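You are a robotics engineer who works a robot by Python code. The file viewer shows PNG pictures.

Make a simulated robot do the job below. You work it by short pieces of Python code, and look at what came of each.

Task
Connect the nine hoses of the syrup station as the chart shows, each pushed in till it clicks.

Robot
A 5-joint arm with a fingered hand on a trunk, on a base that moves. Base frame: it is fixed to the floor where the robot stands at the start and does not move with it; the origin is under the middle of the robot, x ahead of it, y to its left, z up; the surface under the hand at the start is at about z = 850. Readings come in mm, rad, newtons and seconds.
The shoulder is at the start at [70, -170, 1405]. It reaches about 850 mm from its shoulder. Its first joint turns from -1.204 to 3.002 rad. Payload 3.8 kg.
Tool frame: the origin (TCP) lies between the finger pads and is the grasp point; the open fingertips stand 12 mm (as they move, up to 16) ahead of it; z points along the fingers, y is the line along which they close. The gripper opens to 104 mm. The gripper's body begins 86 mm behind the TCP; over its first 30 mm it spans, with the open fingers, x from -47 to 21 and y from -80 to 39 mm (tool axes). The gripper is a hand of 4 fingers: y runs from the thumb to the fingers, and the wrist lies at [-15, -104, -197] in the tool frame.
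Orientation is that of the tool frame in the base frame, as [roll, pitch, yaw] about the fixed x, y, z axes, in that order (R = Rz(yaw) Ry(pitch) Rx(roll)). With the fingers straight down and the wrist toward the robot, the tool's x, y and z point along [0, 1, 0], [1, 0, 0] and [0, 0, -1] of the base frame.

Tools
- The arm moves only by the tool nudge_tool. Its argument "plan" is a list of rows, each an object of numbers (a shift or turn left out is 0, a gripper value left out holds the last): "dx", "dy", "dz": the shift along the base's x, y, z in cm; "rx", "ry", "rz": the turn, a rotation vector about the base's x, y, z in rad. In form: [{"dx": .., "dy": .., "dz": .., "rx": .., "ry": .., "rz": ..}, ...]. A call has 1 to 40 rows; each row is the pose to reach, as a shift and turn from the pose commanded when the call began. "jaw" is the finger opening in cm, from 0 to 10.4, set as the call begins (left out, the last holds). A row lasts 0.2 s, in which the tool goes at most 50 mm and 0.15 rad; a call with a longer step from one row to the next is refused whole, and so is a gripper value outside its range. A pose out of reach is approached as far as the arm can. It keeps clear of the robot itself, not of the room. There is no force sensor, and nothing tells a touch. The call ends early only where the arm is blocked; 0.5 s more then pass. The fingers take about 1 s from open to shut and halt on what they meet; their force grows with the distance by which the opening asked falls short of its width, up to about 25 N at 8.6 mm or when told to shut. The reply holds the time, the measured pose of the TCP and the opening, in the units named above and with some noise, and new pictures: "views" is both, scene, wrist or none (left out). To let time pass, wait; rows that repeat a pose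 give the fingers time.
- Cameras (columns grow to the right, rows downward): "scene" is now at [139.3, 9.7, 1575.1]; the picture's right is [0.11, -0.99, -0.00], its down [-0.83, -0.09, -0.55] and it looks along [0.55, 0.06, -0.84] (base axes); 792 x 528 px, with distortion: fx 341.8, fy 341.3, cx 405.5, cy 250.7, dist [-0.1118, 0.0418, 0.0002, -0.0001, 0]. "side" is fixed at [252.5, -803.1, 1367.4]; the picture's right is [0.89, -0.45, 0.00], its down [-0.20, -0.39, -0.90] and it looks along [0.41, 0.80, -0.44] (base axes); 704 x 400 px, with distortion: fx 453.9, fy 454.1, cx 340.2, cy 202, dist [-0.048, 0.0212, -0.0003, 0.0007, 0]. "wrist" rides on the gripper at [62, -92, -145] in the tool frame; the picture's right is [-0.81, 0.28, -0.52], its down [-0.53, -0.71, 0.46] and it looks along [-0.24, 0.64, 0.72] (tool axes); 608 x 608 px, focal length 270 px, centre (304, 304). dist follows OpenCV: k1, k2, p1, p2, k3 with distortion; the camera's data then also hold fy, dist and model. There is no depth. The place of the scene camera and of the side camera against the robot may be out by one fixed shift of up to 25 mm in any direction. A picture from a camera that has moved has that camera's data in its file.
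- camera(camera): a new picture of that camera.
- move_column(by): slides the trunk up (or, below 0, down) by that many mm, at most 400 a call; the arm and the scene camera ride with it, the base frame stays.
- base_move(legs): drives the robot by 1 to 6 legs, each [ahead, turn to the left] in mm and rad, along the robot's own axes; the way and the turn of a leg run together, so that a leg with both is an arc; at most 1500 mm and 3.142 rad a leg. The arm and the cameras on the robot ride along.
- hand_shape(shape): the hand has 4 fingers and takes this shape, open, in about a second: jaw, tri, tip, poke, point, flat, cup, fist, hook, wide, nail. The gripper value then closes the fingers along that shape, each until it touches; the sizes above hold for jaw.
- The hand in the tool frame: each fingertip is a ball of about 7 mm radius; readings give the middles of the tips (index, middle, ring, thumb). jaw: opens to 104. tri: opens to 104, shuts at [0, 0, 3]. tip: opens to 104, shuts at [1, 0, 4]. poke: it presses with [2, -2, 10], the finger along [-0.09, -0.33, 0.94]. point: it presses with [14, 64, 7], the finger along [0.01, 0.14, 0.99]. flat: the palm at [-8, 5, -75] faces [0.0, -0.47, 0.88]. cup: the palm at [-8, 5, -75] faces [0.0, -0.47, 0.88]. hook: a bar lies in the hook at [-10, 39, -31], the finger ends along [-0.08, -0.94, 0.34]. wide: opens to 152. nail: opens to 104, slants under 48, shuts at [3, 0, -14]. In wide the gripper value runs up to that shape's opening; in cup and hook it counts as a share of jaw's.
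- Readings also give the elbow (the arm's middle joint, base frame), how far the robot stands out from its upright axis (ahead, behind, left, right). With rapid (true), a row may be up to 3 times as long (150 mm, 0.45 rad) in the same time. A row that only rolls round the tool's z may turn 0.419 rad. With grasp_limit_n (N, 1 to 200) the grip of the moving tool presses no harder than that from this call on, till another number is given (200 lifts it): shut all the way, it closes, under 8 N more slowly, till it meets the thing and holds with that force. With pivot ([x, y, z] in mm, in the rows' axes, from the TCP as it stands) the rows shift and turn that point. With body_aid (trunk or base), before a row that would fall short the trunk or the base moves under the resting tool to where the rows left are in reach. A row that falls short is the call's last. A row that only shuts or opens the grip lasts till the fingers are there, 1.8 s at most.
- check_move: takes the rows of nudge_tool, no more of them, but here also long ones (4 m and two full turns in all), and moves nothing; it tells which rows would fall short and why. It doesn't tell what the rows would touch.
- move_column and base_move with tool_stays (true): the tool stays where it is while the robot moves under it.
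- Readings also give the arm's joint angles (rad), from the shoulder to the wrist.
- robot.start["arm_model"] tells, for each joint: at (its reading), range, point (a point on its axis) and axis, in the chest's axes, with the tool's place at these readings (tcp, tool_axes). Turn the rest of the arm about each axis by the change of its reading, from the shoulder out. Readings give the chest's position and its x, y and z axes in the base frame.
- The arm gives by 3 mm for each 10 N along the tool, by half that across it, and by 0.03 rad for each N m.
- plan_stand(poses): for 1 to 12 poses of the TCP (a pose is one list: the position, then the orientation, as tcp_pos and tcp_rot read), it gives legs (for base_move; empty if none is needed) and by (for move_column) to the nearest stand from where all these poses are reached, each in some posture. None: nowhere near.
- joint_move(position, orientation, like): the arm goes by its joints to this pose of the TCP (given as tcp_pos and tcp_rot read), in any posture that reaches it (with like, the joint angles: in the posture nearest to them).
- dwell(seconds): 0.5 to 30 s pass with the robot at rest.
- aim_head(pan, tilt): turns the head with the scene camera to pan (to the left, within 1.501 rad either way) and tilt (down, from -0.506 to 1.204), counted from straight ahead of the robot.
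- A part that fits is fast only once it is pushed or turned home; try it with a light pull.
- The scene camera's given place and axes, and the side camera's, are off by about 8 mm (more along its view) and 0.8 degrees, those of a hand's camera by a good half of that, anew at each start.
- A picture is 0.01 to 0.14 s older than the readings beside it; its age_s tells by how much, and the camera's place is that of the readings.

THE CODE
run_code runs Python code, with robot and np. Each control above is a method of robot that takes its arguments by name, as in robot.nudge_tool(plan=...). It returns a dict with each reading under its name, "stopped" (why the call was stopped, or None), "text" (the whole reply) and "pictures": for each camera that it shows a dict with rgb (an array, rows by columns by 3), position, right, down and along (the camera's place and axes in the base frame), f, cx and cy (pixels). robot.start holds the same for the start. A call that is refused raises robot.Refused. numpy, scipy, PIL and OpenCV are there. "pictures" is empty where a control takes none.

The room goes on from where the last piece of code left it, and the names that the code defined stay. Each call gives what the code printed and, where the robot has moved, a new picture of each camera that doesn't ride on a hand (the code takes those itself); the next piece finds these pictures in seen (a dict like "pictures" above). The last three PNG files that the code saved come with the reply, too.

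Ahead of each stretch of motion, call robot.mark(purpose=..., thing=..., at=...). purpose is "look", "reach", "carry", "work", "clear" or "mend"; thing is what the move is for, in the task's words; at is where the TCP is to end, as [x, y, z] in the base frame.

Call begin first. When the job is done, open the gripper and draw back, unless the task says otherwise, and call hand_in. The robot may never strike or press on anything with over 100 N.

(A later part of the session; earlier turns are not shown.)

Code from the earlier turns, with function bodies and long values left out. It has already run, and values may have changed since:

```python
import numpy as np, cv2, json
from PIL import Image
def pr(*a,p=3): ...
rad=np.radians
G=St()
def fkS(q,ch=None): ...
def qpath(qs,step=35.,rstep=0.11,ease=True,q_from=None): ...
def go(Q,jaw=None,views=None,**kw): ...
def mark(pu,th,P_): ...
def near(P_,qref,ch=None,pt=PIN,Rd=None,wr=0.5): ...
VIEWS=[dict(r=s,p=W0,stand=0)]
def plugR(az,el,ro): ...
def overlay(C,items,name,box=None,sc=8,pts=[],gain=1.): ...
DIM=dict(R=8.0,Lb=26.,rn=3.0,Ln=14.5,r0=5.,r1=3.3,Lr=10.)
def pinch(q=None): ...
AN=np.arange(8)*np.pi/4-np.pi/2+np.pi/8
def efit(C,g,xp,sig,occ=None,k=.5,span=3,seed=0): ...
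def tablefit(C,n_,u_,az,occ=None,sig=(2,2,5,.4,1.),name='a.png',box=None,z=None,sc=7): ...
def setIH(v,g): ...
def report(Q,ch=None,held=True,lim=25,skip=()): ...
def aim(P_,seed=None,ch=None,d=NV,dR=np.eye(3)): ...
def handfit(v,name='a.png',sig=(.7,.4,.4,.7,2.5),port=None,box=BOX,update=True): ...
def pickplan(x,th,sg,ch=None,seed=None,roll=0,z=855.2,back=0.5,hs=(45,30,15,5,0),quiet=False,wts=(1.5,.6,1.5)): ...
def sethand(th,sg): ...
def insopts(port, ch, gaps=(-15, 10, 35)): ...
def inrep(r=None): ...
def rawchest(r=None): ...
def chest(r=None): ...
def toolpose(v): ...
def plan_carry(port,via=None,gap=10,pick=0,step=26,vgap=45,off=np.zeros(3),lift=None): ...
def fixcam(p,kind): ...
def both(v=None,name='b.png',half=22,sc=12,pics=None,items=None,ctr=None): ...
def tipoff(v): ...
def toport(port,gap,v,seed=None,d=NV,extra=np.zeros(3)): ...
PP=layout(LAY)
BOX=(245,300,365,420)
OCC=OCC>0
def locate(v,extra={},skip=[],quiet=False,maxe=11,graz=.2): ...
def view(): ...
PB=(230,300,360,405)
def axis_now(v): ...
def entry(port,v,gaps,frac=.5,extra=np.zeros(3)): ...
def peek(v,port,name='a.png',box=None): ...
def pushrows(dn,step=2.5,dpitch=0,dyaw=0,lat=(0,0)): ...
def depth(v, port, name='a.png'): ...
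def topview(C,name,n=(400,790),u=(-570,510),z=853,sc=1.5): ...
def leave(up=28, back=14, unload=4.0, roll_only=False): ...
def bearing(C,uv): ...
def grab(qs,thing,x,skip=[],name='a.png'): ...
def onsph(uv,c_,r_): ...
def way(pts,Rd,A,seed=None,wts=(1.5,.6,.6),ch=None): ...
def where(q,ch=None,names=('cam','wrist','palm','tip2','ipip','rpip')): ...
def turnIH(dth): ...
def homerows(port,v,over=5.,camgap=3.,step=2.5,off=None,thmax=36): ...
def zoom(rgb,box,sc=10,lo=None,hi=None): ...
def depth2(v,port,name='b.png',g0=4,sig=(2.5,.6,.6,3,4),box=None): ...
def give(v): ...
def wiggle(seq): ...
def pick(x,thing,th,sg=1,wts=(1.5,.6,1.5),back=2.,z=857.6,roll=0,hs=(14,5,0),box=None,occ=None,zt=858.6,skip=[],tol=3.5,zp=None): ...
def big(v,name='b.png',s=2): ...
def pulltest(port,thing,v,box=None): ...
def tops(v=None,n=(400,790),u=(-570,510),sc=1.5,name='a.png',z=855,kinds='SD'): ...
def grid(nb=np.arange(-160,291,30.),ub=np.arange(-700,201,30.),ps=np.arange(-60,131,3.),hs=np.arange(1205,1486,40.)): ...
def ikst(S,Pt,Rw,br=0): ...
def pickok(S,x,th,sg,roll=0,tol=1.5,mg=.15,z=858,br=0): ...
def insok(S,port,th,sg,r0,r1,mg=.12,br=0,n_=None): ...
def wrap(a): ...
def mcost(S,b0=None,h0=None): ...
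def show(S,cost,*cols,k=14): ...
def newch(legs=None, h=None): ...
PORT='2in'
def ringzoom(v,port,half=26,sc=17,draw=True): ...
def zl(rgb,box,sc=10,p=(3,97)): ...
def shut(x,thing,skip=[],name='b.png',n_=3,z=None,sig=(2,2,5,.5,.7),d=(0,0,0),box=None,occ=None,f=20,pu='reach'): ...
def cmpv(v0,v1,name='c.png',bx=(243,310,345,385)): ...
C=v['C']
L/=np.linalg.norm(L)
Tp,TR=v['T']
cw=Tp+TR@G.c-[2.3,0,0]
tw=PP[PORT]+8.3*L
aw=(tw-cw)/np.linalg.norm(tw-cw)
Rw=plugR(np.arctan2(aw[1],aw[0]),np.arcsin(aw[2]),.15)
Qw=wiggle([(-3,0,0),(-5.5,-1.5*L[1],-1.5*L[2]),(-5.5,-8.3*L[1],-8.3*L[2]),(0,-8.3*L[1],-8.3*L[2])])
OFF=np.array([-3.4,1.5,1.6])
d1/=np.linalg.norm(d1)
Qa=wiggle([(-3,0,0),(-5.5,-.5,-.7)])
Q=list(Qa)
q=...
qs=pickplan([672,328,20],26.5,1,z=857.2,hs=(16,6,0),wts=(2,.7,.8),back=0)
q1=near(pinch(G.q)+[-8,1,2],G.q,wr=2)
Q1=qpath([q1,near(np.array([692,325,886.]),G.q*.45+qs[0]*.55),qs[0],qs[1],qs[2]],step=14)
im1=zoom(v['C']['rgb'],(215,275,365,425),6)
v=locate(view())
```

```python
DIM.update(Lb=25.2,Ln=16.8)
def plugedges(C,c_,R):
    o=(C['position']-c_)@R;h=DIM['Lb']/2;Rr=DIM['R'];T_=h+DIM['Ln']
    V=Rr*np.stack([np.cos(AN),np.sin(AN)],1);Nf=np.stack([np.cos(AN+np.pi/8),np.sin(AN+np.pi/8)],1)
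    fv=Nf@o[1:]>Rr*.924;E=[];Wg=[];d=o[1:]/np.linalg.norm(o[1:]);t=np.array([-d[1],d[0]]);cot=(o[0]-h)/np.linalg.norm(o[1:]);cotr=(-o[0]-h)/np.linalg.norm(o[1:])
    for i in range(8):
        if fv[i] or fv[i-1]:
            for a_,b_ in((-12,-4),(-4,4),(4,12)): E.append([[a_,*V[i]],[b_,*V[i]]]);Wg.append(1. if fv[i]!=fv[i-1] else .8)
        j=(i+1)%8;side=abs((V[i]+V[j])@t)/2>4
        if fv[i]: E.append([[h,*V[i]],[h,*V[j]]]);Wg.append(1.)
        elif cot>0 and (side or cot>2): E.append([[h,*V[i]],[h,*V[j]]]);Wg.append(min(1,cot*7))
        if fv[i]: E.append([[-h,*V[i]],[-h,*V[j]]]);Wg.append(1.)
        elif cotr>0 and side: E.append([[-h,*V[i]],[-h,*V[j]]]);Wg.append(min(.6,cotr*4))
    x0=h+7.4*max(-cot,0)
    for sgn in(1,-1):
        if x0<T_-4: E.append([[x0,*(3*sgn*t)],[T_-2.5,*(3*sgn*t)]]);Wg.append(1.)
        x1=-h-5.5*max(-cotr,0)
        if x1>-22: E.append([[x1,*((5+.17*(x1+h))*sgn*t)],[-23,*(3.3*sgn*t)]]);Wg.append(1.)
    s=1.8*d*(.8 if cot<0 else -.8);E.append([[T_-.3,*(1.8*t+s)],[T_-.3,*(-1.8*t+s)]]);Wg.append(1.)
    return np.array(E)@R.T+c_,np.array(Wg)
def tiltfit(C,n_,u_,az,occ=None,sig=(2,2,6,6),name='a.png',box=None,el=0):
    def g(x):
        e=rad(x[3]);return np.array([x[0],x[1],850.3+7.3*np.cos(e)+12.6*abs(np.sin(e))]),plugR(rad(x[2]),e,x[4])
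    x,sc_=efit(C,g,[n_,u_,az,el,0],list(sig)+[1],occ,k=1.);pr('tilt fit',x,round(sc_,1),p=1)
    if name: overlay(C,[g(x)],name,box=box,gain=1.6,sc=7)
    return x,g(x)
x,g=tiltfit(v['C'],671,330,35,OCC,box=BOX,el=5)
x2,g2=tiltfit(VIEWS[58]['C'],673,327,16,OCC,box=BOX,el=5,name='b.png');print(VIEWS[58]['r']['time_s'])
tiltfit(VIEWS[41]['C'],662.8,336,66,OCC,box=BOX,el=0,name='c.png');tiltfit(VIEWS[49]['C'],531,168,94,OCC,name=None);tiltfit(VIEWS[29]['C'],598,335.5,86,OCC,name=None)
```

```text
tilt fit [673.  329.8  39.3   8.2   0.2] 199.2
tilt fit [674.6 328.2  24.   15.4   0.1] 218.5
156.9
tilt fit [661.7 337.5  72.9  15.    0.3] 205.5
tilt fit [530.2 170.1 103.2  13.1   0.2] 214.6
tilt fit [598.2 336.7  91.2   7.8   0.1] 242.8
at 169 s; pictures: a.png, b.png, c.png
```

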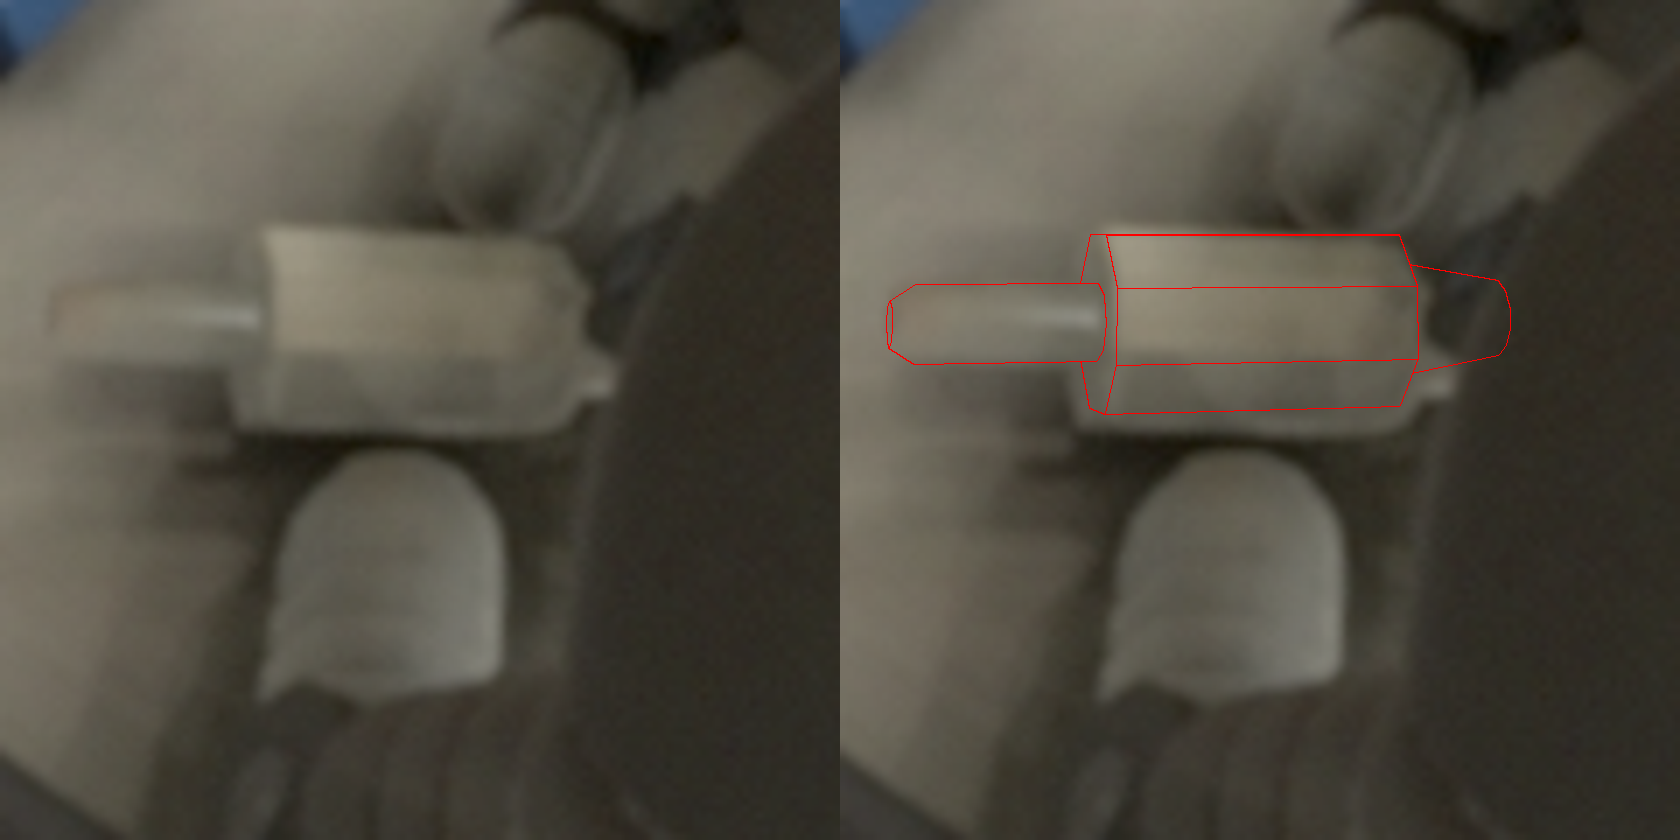

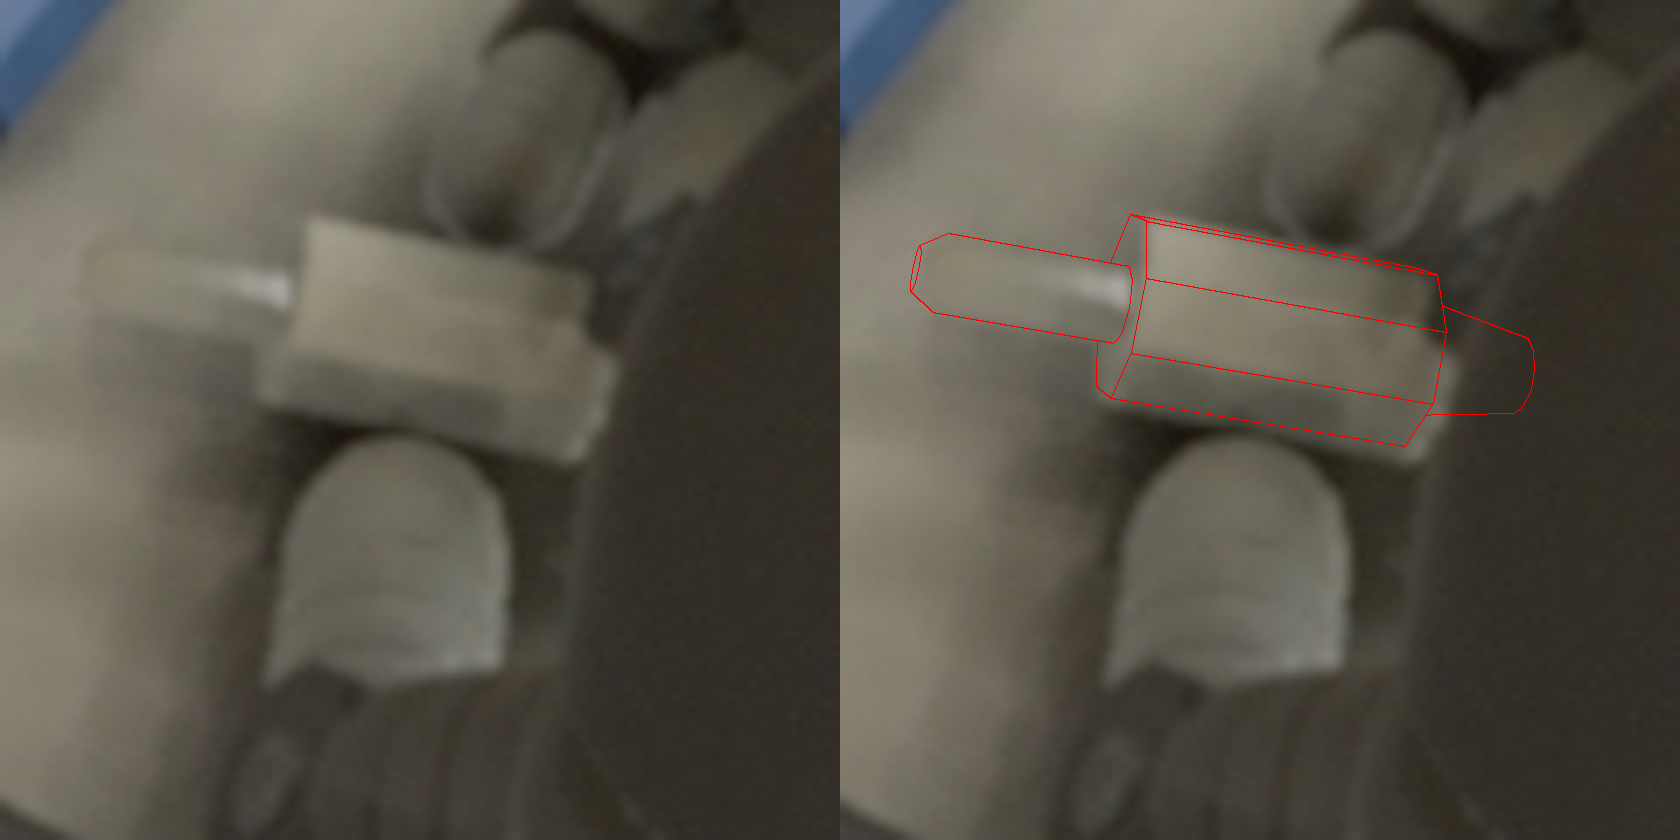

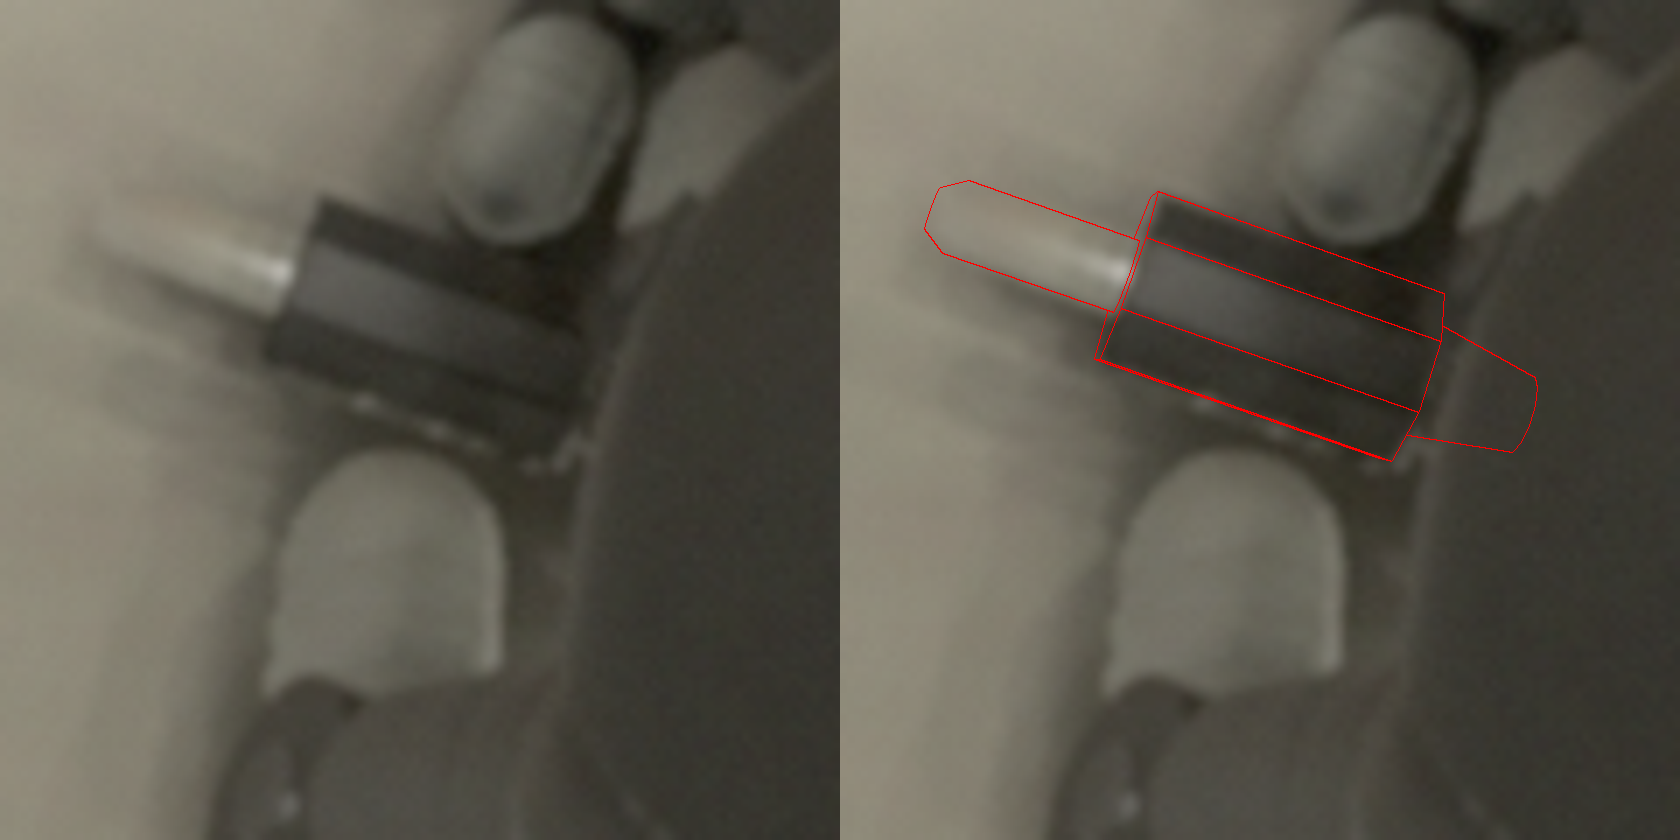

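```python
qs=pickplan([674.6,327,29],28,1,z=859.2,hs=(2,0),wts=(2,1,.8),back=0);q1=qs[-1]
Q1=qpath([q1],rstep=.08);mark('mend','white hose plug: grip anew',fkS(q1)[0]);r=go(Q1,views='wrist');v=locate(view(),quiet=True);va=v
r=go([q1]*3,jaw=0,grasp_limit_n=6,views='wrist');v=locate(view(),quiet=True);vb=v
q2=near(pinch(q1)+[0,0,-1.5],q1,wr=2);q3=near(pinch(q1)+[0,0,-3],q2,wr=2)
r=go([q2,q3,q3],views='wrist');v=locate(view());Tp,TR=v['T'];print('tips',[(Tp+TR@np.array(r['fingertips'][i])).round(1) for i in (0,3)])
Image.fromarray(np.vstack([np.hstack([zoom(v_['C']['rgb'],(240,310,345,390),8) for v_ in r_]) for r_ in((va,vb),(v,VIEWS[57]))])).save('a.png')
```

```text
pick q [-0.13  0.75  1.34 -1.52  2.66] err roll,pitch,yaw [-0.2  0.5 -0. ] 0.04
t 170.2 stop None pinch [670.1 329.7 861. ] err [-4.5  2.7  1.8] [-0.02  0.08  0.46] gap 24.7 dq [-0.007  0.002  0.023 -0.012  0.   ] base [ 12.1 177. ] 76.84 1364.4
t 172.1 stop None pinch [670.2 329.2 860.8] err [-4.4  2.2  1.6] [ 0.03 -0.15  0.32] gap 10.6 dq [-0.009  0.002  0.023 -0.011  0.002] base [ 12.1 177. ] 76.84 1364.4
t 172.9 stop None pinch [669.8 328.2 859.9] err [-4.7  1.2  3.7] [-0.03 -0.34  0.31] gap 10.6 dq [-0.009  0.005  0.024 -0.014  0.002] base [ 12.1 177. ] 76.84 1364.4
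rings ['2in', '3in', '3out', '4in', '4out'] maxres 0.1 d [ 1.4 -0.2 -0.9  0.7  0.6 -0.4] pinch [671.4 328.2 859.6] off [-3.2  1.1  3.4]
tips [array([677.1, 317.5, 860.2]), array([665.2, 340.3, 860.8])]
at 173 s; pictures: scene, side, a.png
```

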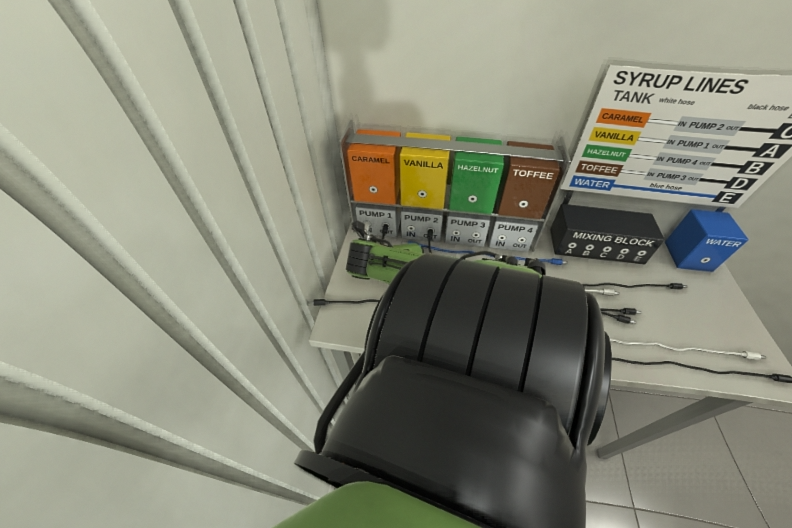

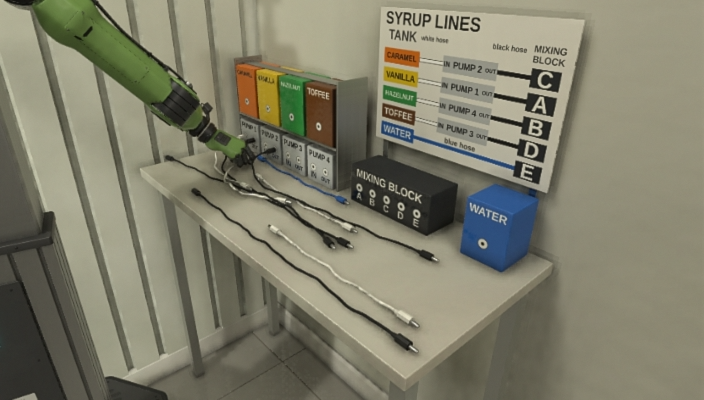

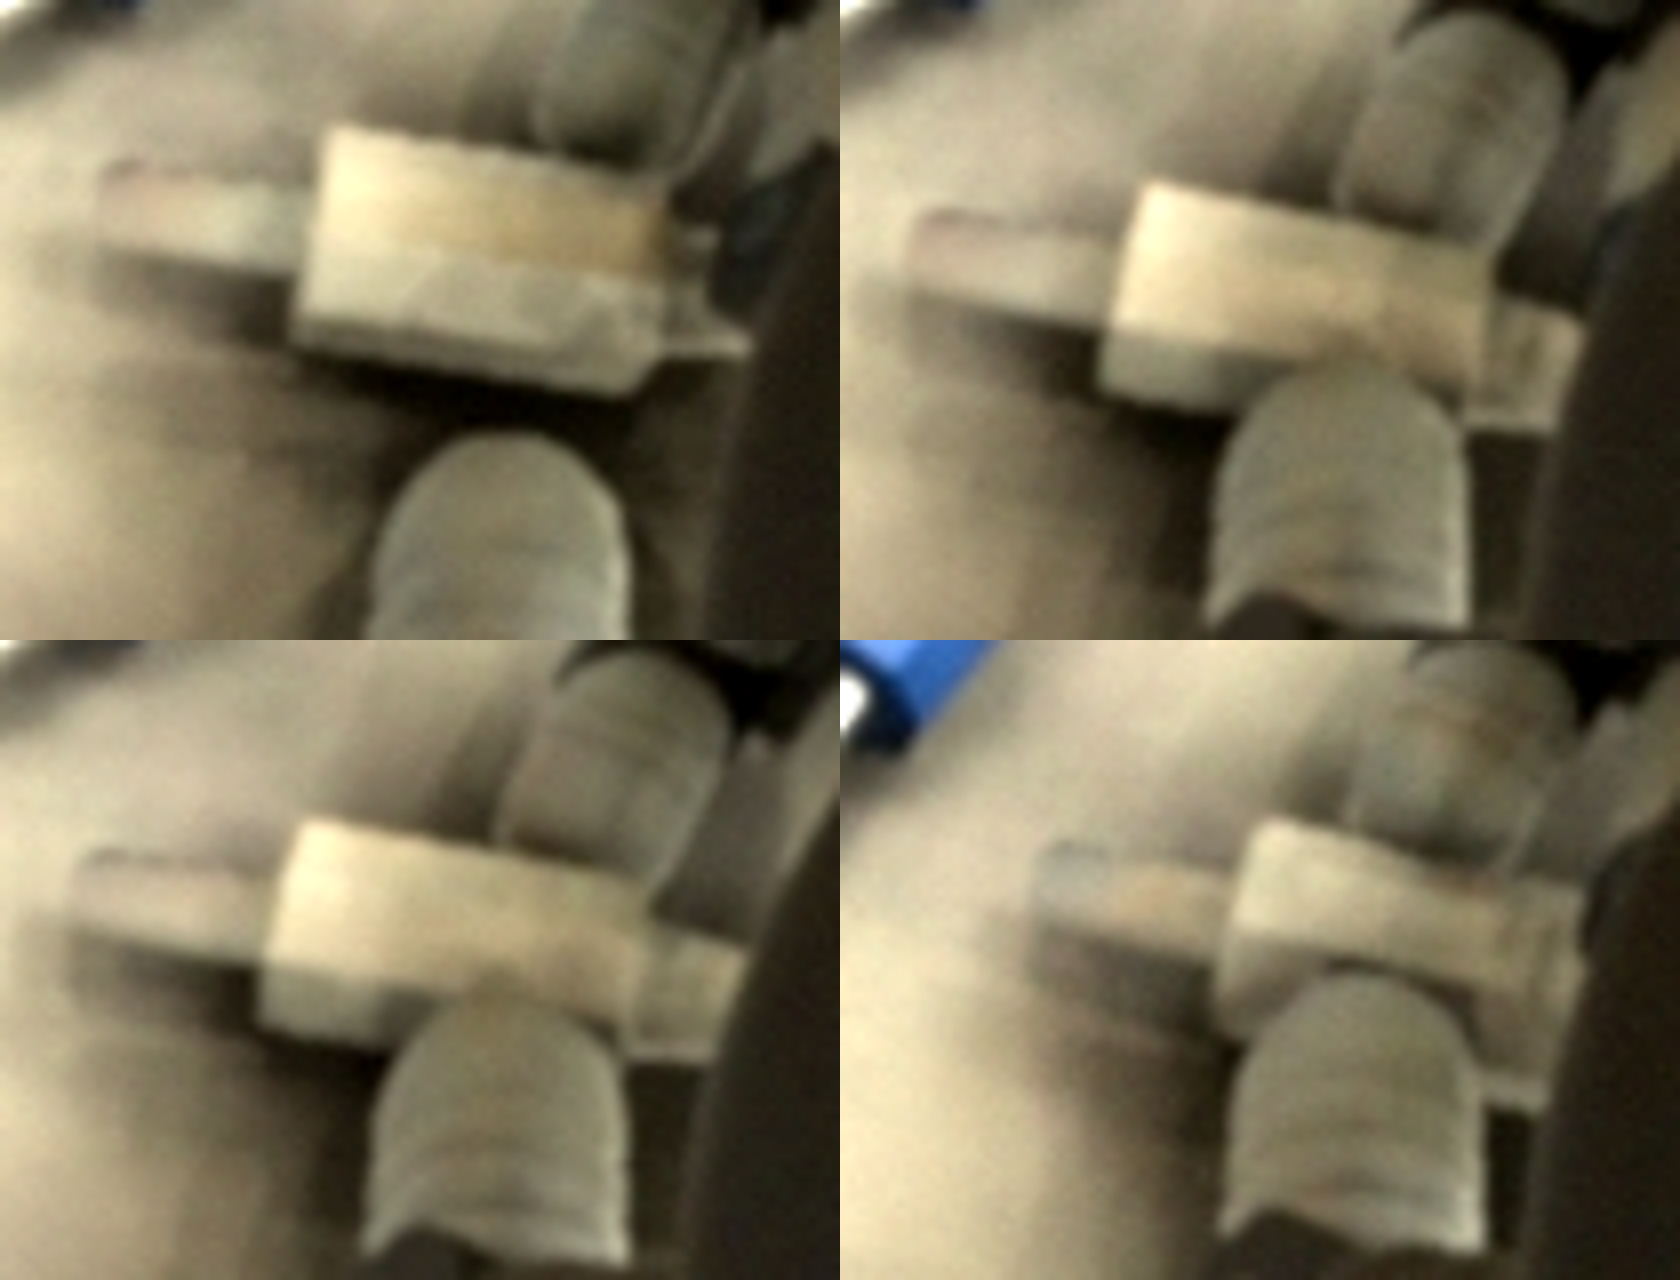

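```python
q4=near(pinch(G.q)+[0,0,1.],G.q,wr=2)
r=go([G.q,q4],grasp_limit_n=13,views='wrist');v=locate(view());Tp,TR=v['T'];print('tips',[(Tp+TR@np.array(r['fingertips'][i])).round(1) for i in (0,3)])
x,g=tablefit(v['C'],676,331,33,OCC,box=BOX,sig=(2,2,5,.25,.3),name='b.png');setIH(v,g);inrep();G.ref=(v,G.c.copy(),G.Rp.copy())
```

```text
t 173.6 stop None pinch [669.7 328.5 859.8] err [-4.8  1.5  2.6] [-0.16 -0.1   0.43] gap 10.0 dq [-0.008  0.003  0.021 -0.012  0.001] base [ 12.1 177. ] 76.84 1364.4
rings ['2in', '3in', '3out', '4in', '4out'] maxres 0.11 d [ 1.3 -0.2 -0.9  2.5  0.6 -1.5] pinch [671.2 328.3 859.5] off [-3.4  1.3  2.3]
tips [array([676.9, 317.7, 860. ]), array([666.4, 339.8, 859.4])]
table fit [678.2 331.7  29.7 858.2   0.1   0.2] 229.8
plug centre vs tips (fwd,left,up) [ 7.2 -0.1 -1.5] yaw 4.3 theta 28.3 tip dist 24.5
at 174 s; pictures: scene, side, b.png
```

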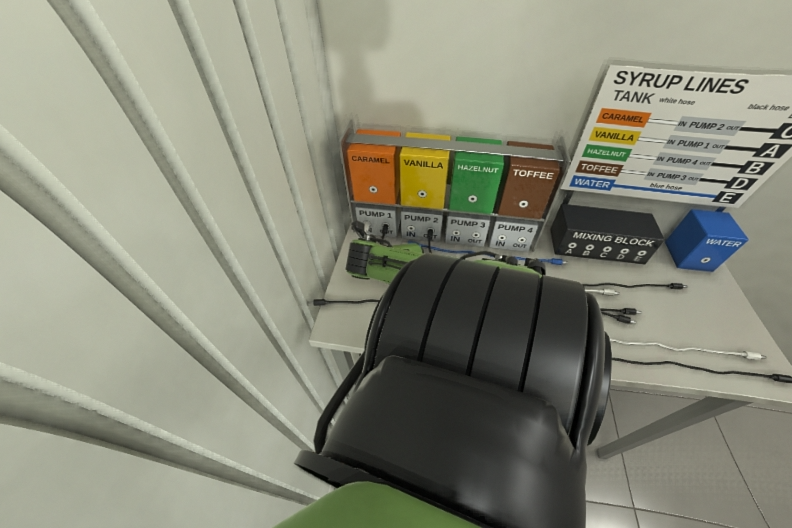

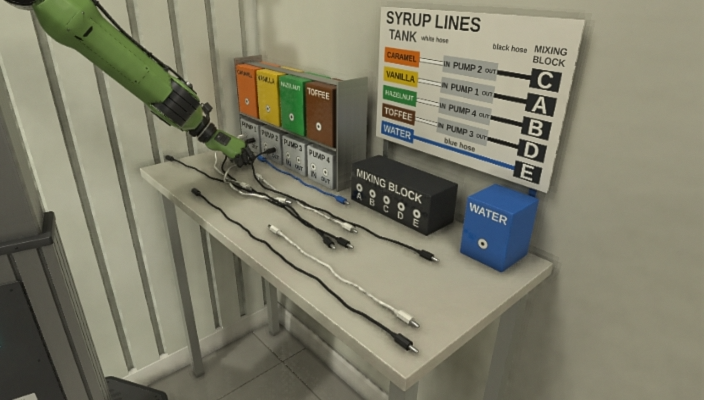

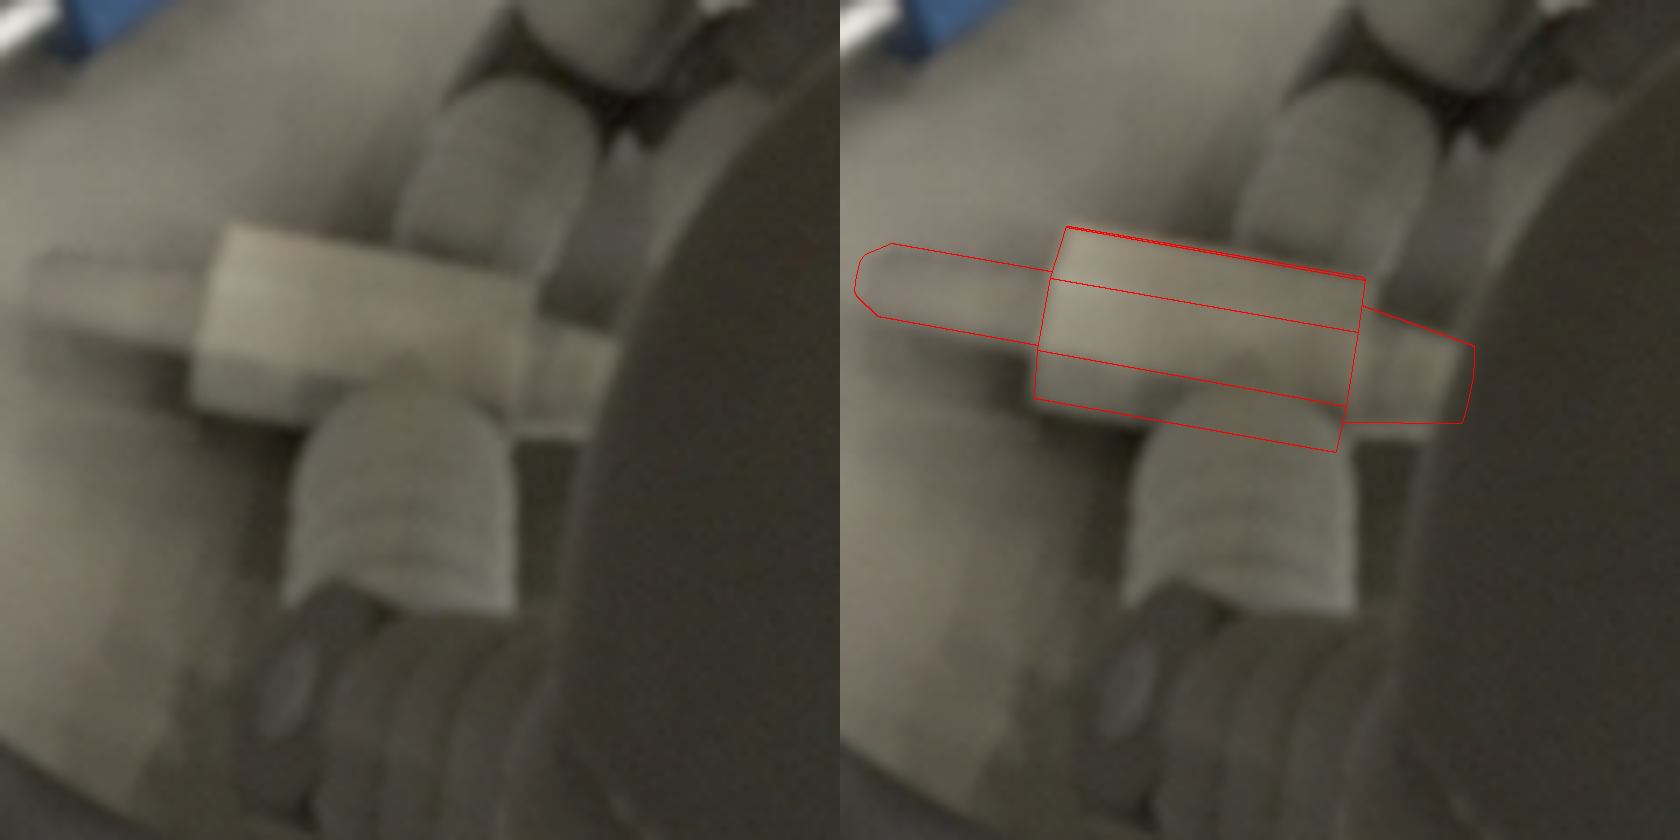

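```python
DIM.update(Lb=25.5,Ln=15.8)
OFF=np.array([-3.3,1.2,1.5])
qi=insopts(PORT,chest())[0][1];qpre=aim(PP[PORT]-[9,0,0]-OFF,qi)[0];q0_=G.q.copy()
Q=qpath([near(pinch(G.q)+[0,0,15],q0_),near(np.array([685,323,888.]),q0_*.4+qpre*.6),near(PP[PORT]-[18,0,-1]-OFF,qpre,pt=G.tip),qpre],step=16,rstep=.11);report(Q[1:],lim=12);print(len(Q))
report([aim(PP[PORT]+[15.3,0,0],qpre)[0]],lim=12)
mark('carry','white hose plug to PUMP 2 IN',fkS(Q[-1])[0])
r=go(Q,views='wrist');v=locate(view(),skip=[PORT]);cmpv(G.ref[0],v,bx=(238,310,340,385))
handfit(v,sig=(.8,.4,.4,1,2),port=PORT,box=PB,update=False);inrep()
```

```text
clear rack/ntip:5@7 2out/ipip:12@0 | margin 0.21
9
clear rack/ntip:-16@0 rack/cam:3@0 rack/plug:5@0 rack/tip2:10@0 2out/imid:10@0 2out/idip:11@0 | margin 0.26
t 176.1 stop None pinch [704.7 320.  897. ] err [-2.4  1.7  2.1] [-0.19 -0.3   0.43] gap 9.6 dq [-0.014  0.002  0.03  -0.015  0.001] base [ 12.1 177. ] 76.84 1364.4
rings ['van'] maxres 0.0 d [ 0.3  0.2 -1.  -0.   0.4  0.1] pinch [704.7 319.2 896.5] off [-2.5  0.9  1.5]
in hand change [-0.6  0.3 -0.  -0.4  4.4  0.8] 231 tip moved [-0.6  0.1  2.7]
tip-port [-8.8  0.1  2.8] axis deg [0.3 4.6]
plug centre vs tips (fwd,left,up) [ 7.7  0.3 -1.3] yaw 6.5 theta 28.3 tip dist 24.9
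at 177 s; pictures: scene, side, c.png, a.png
```

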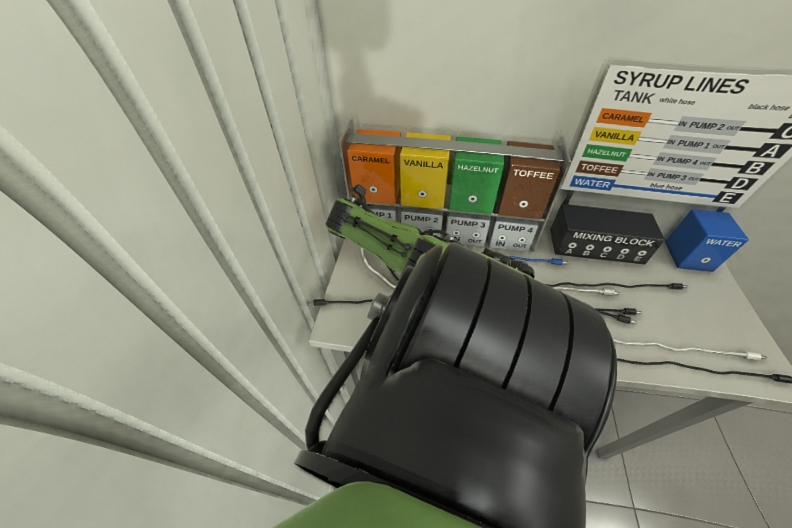

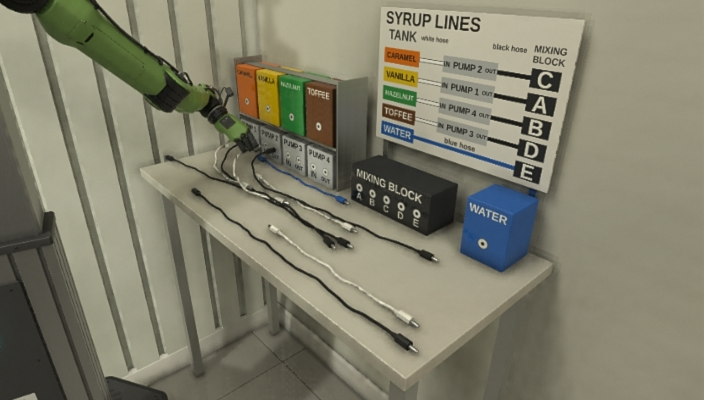

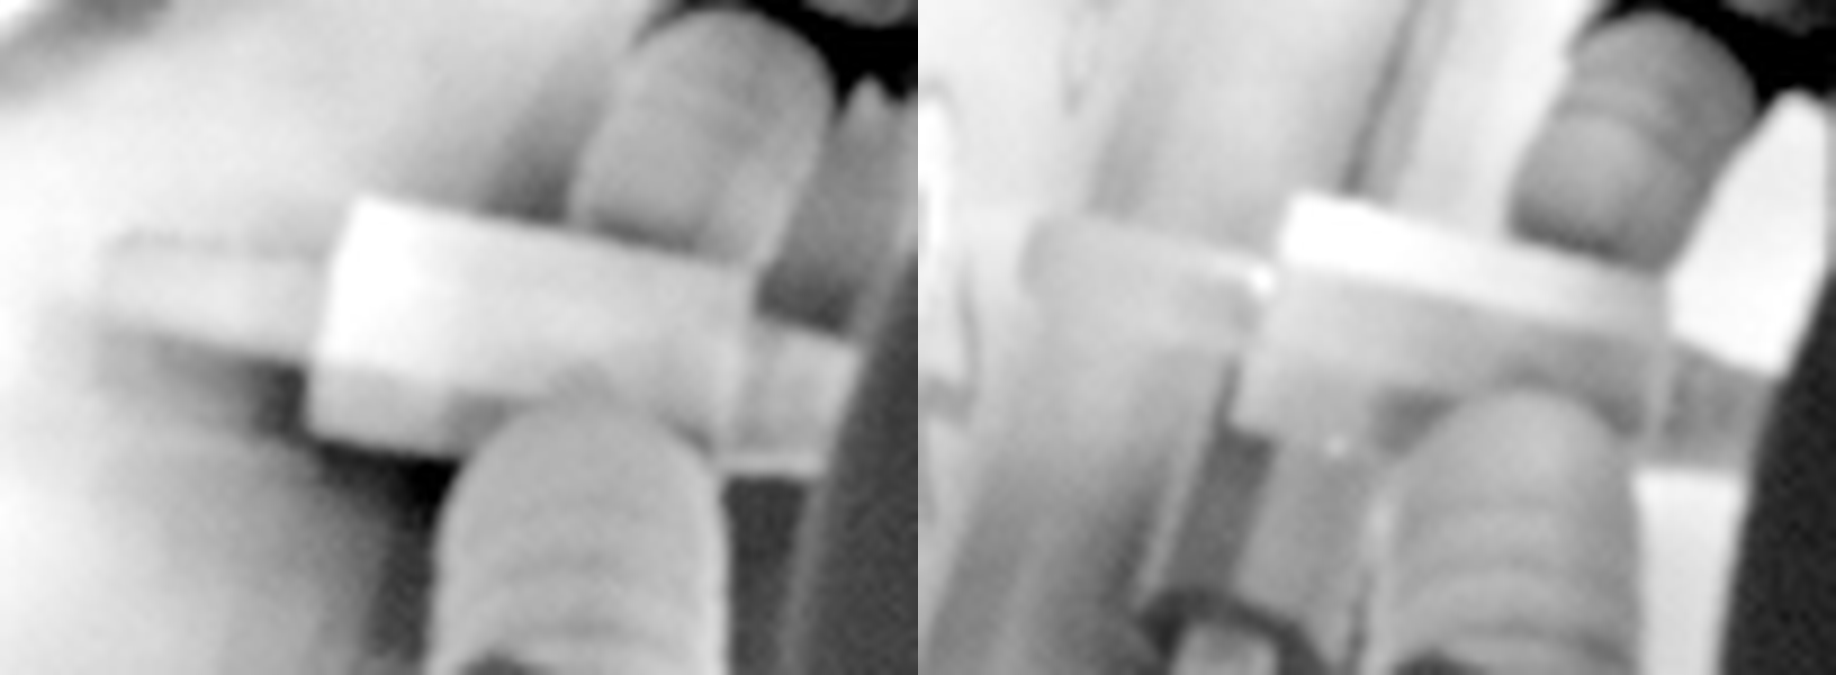

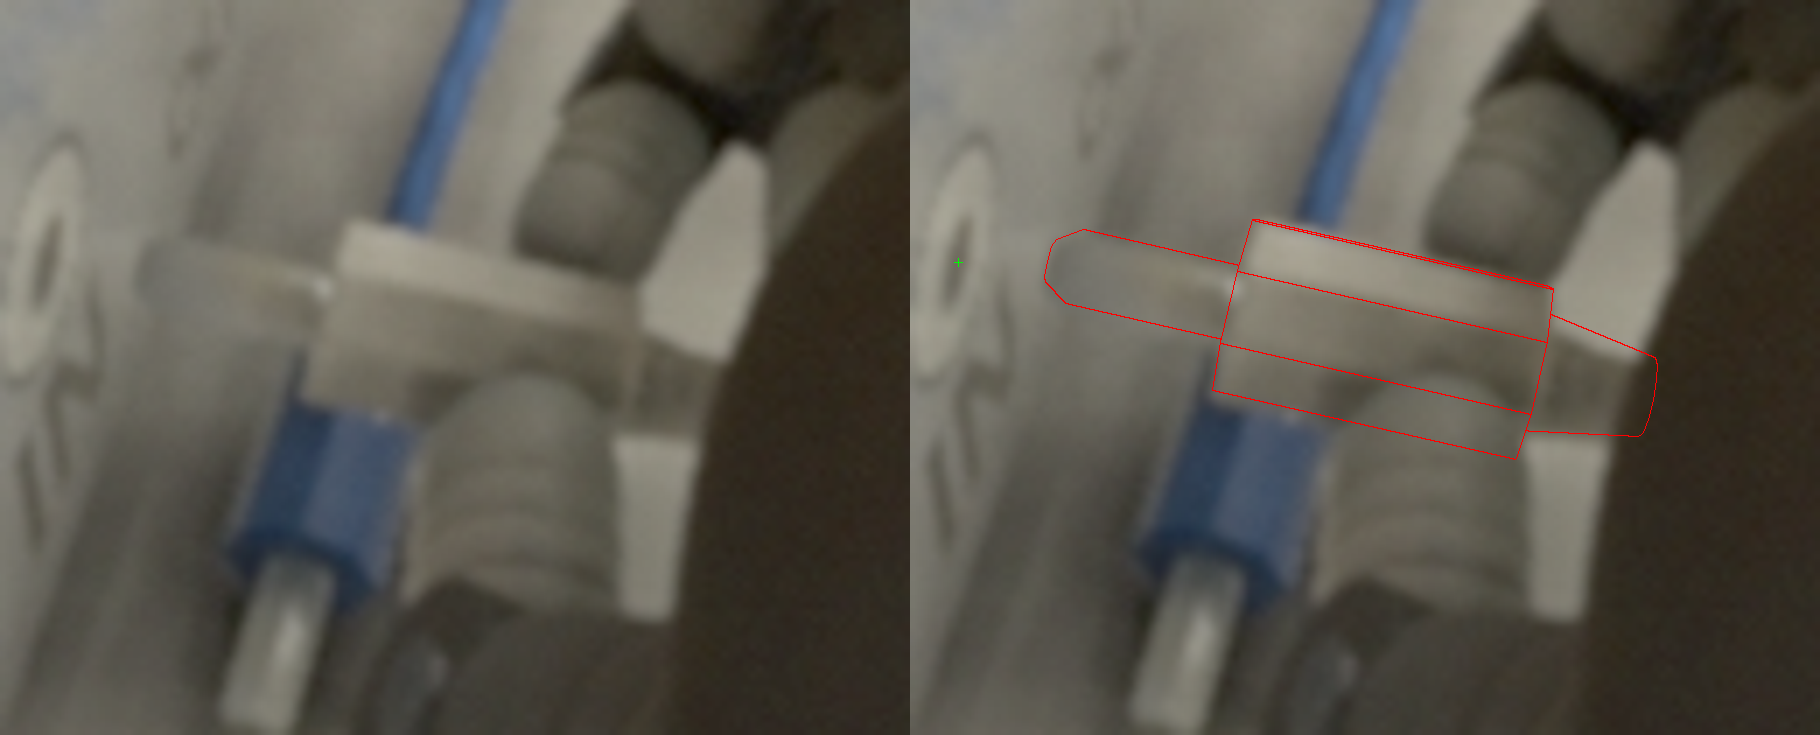

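```python
handfit(v,sig=(.8,.4,.4,1,2),port=PORT,box=PB,name='a.png')
Q=entry(PORT,v,[7.5,5,2.5,.5,-1.2,-2.5],frac=.3);report(Q,lim=12)
mark('work','white hose plug into PUMP 2 IN',fkS(Q[-1])[0])
r=go(Q,views='wrist');v=locate(view(),skip=[PORT],quiet=True);peek(v,PORT);inrep();print(give(v)[0].mean(0));Image.fromarray(ringzoom(v,PORT,sc=13)).save('d.png')
```

```text
in hand change [-0.6  0.3 -0.  -0.4  4.4  0.8] 231 tip moved [-0.6  0.1  2.7]
tip-port [-8.8  0.1  2.8] axis deg [0.3 4.6]
clear rack/ntip:-6@5 rack/cam:10@5 2out/mpip:11@4 2out/imid:11@5 2out/idip:11@5 | margin 0.25
t 178.5 stop None pinch [715.7 319.3 896.6] err [-2.7  1.   3.5] [-0.46  0.02  0.17] gap 8.2 dq [-0.008  0.001  0.024 -0.02  -0.002] base [ 12.1 177. ] 76.84 1364.4
tip-port (if unmoved in hand) [ 1. -0.  1.] axis [-0.1  2.9]
plug centre vs tips (fwd,left,up) [ 7.1  0.6 -0.9] yaw 6.2 theta 23.9 tip dist 25.1
[-3.36  1.03  2.81]
at 179 s; pictures: scene, side, a.png, d.png
```

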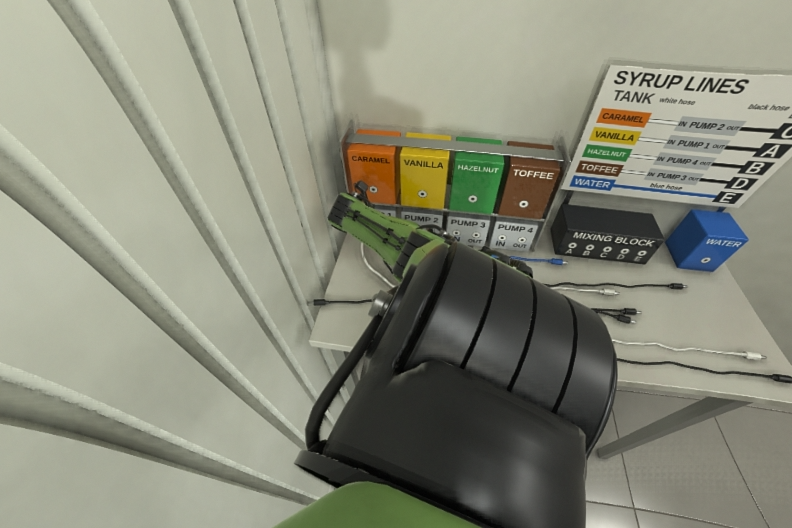

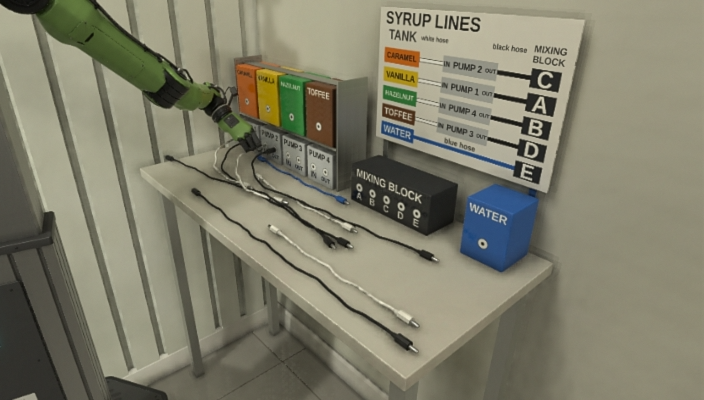

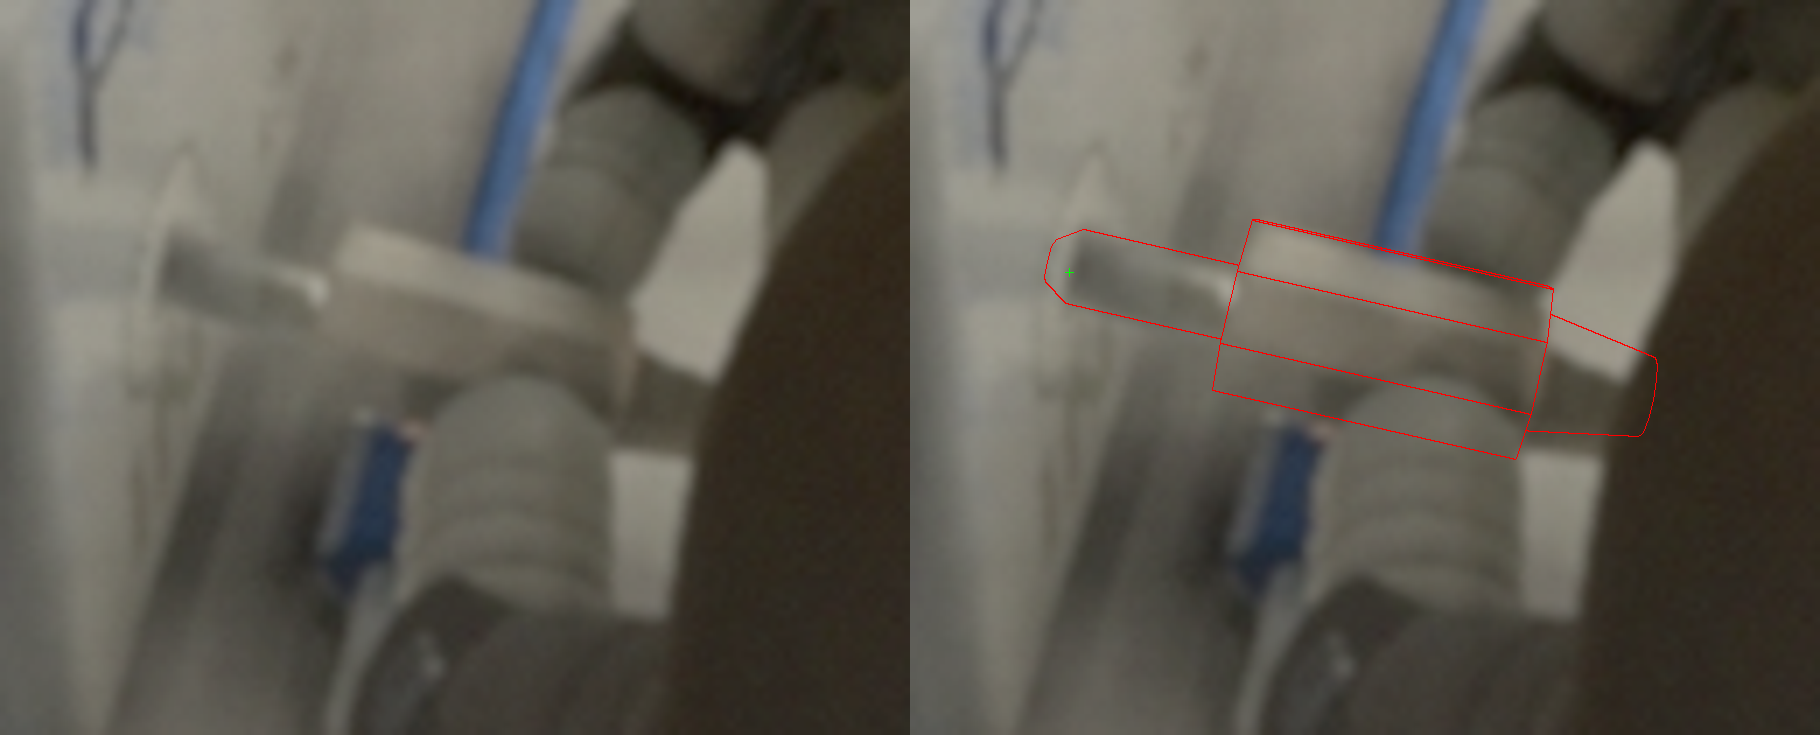

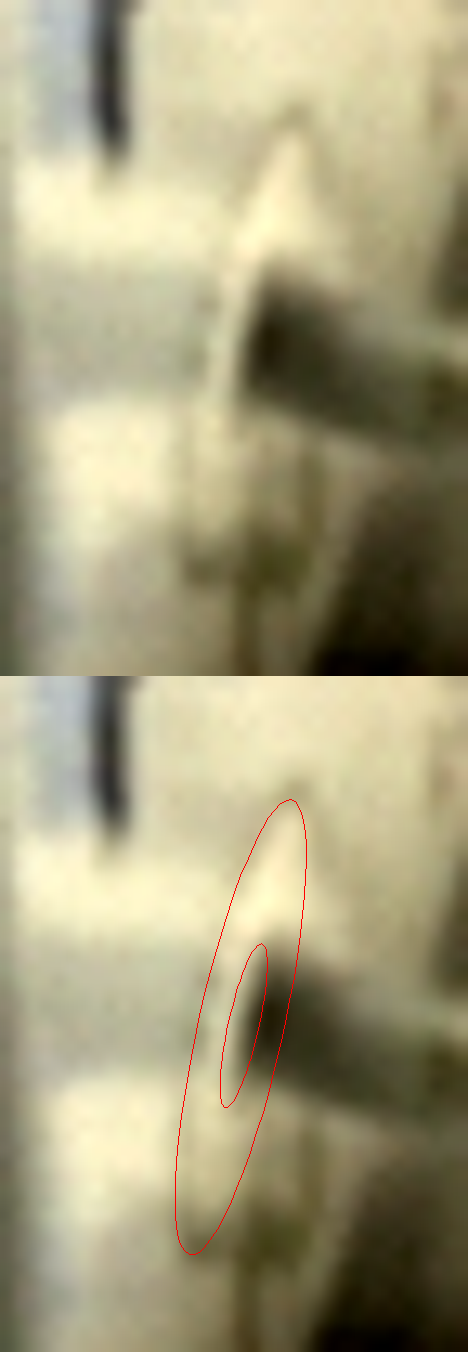

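```python
Q=pushrows(8,step=2,dpitch=2,lat=(0,1.6));report(Q,lim=10)
mark('work','white hose plug into PUMP 2 IN',fkS(Q[-1])[0])
r=go(Q,views='wrist');v=locate(view(),skip=[PORT],quiet=True);peek(v,PORT);inrep();print(give(v)[0].mean(0))
```

```text
clear rack/ntip:-14@3 rack/cam:7@3 2out/imid:8@3 rack/plug:8@3 2out/idip:9@3 | margin 0.24
t 179.8 stop None pinch [720.5 319.1 895.6] err [-5.9  0.8  1.2] [-0.39  0.05  0.3 ] gap 8.5 dq [-0.012 -0.     0.028 -0.02  -0.001] base [ 12.1 177. ] 76.84 1364.4
tip-port (if unmoved in hand) [ 7.6 -0.1  2.5] axis [0.1 4.9]
plug centre vs tips (fwd,left,up) [ 7.7  0.2 -0.8] yaw 3.4 theta 23.9 tip dist 25.3
[-5.03  0.82  1.5 ]
at 180 s; pictures: scene, side, a.png
```

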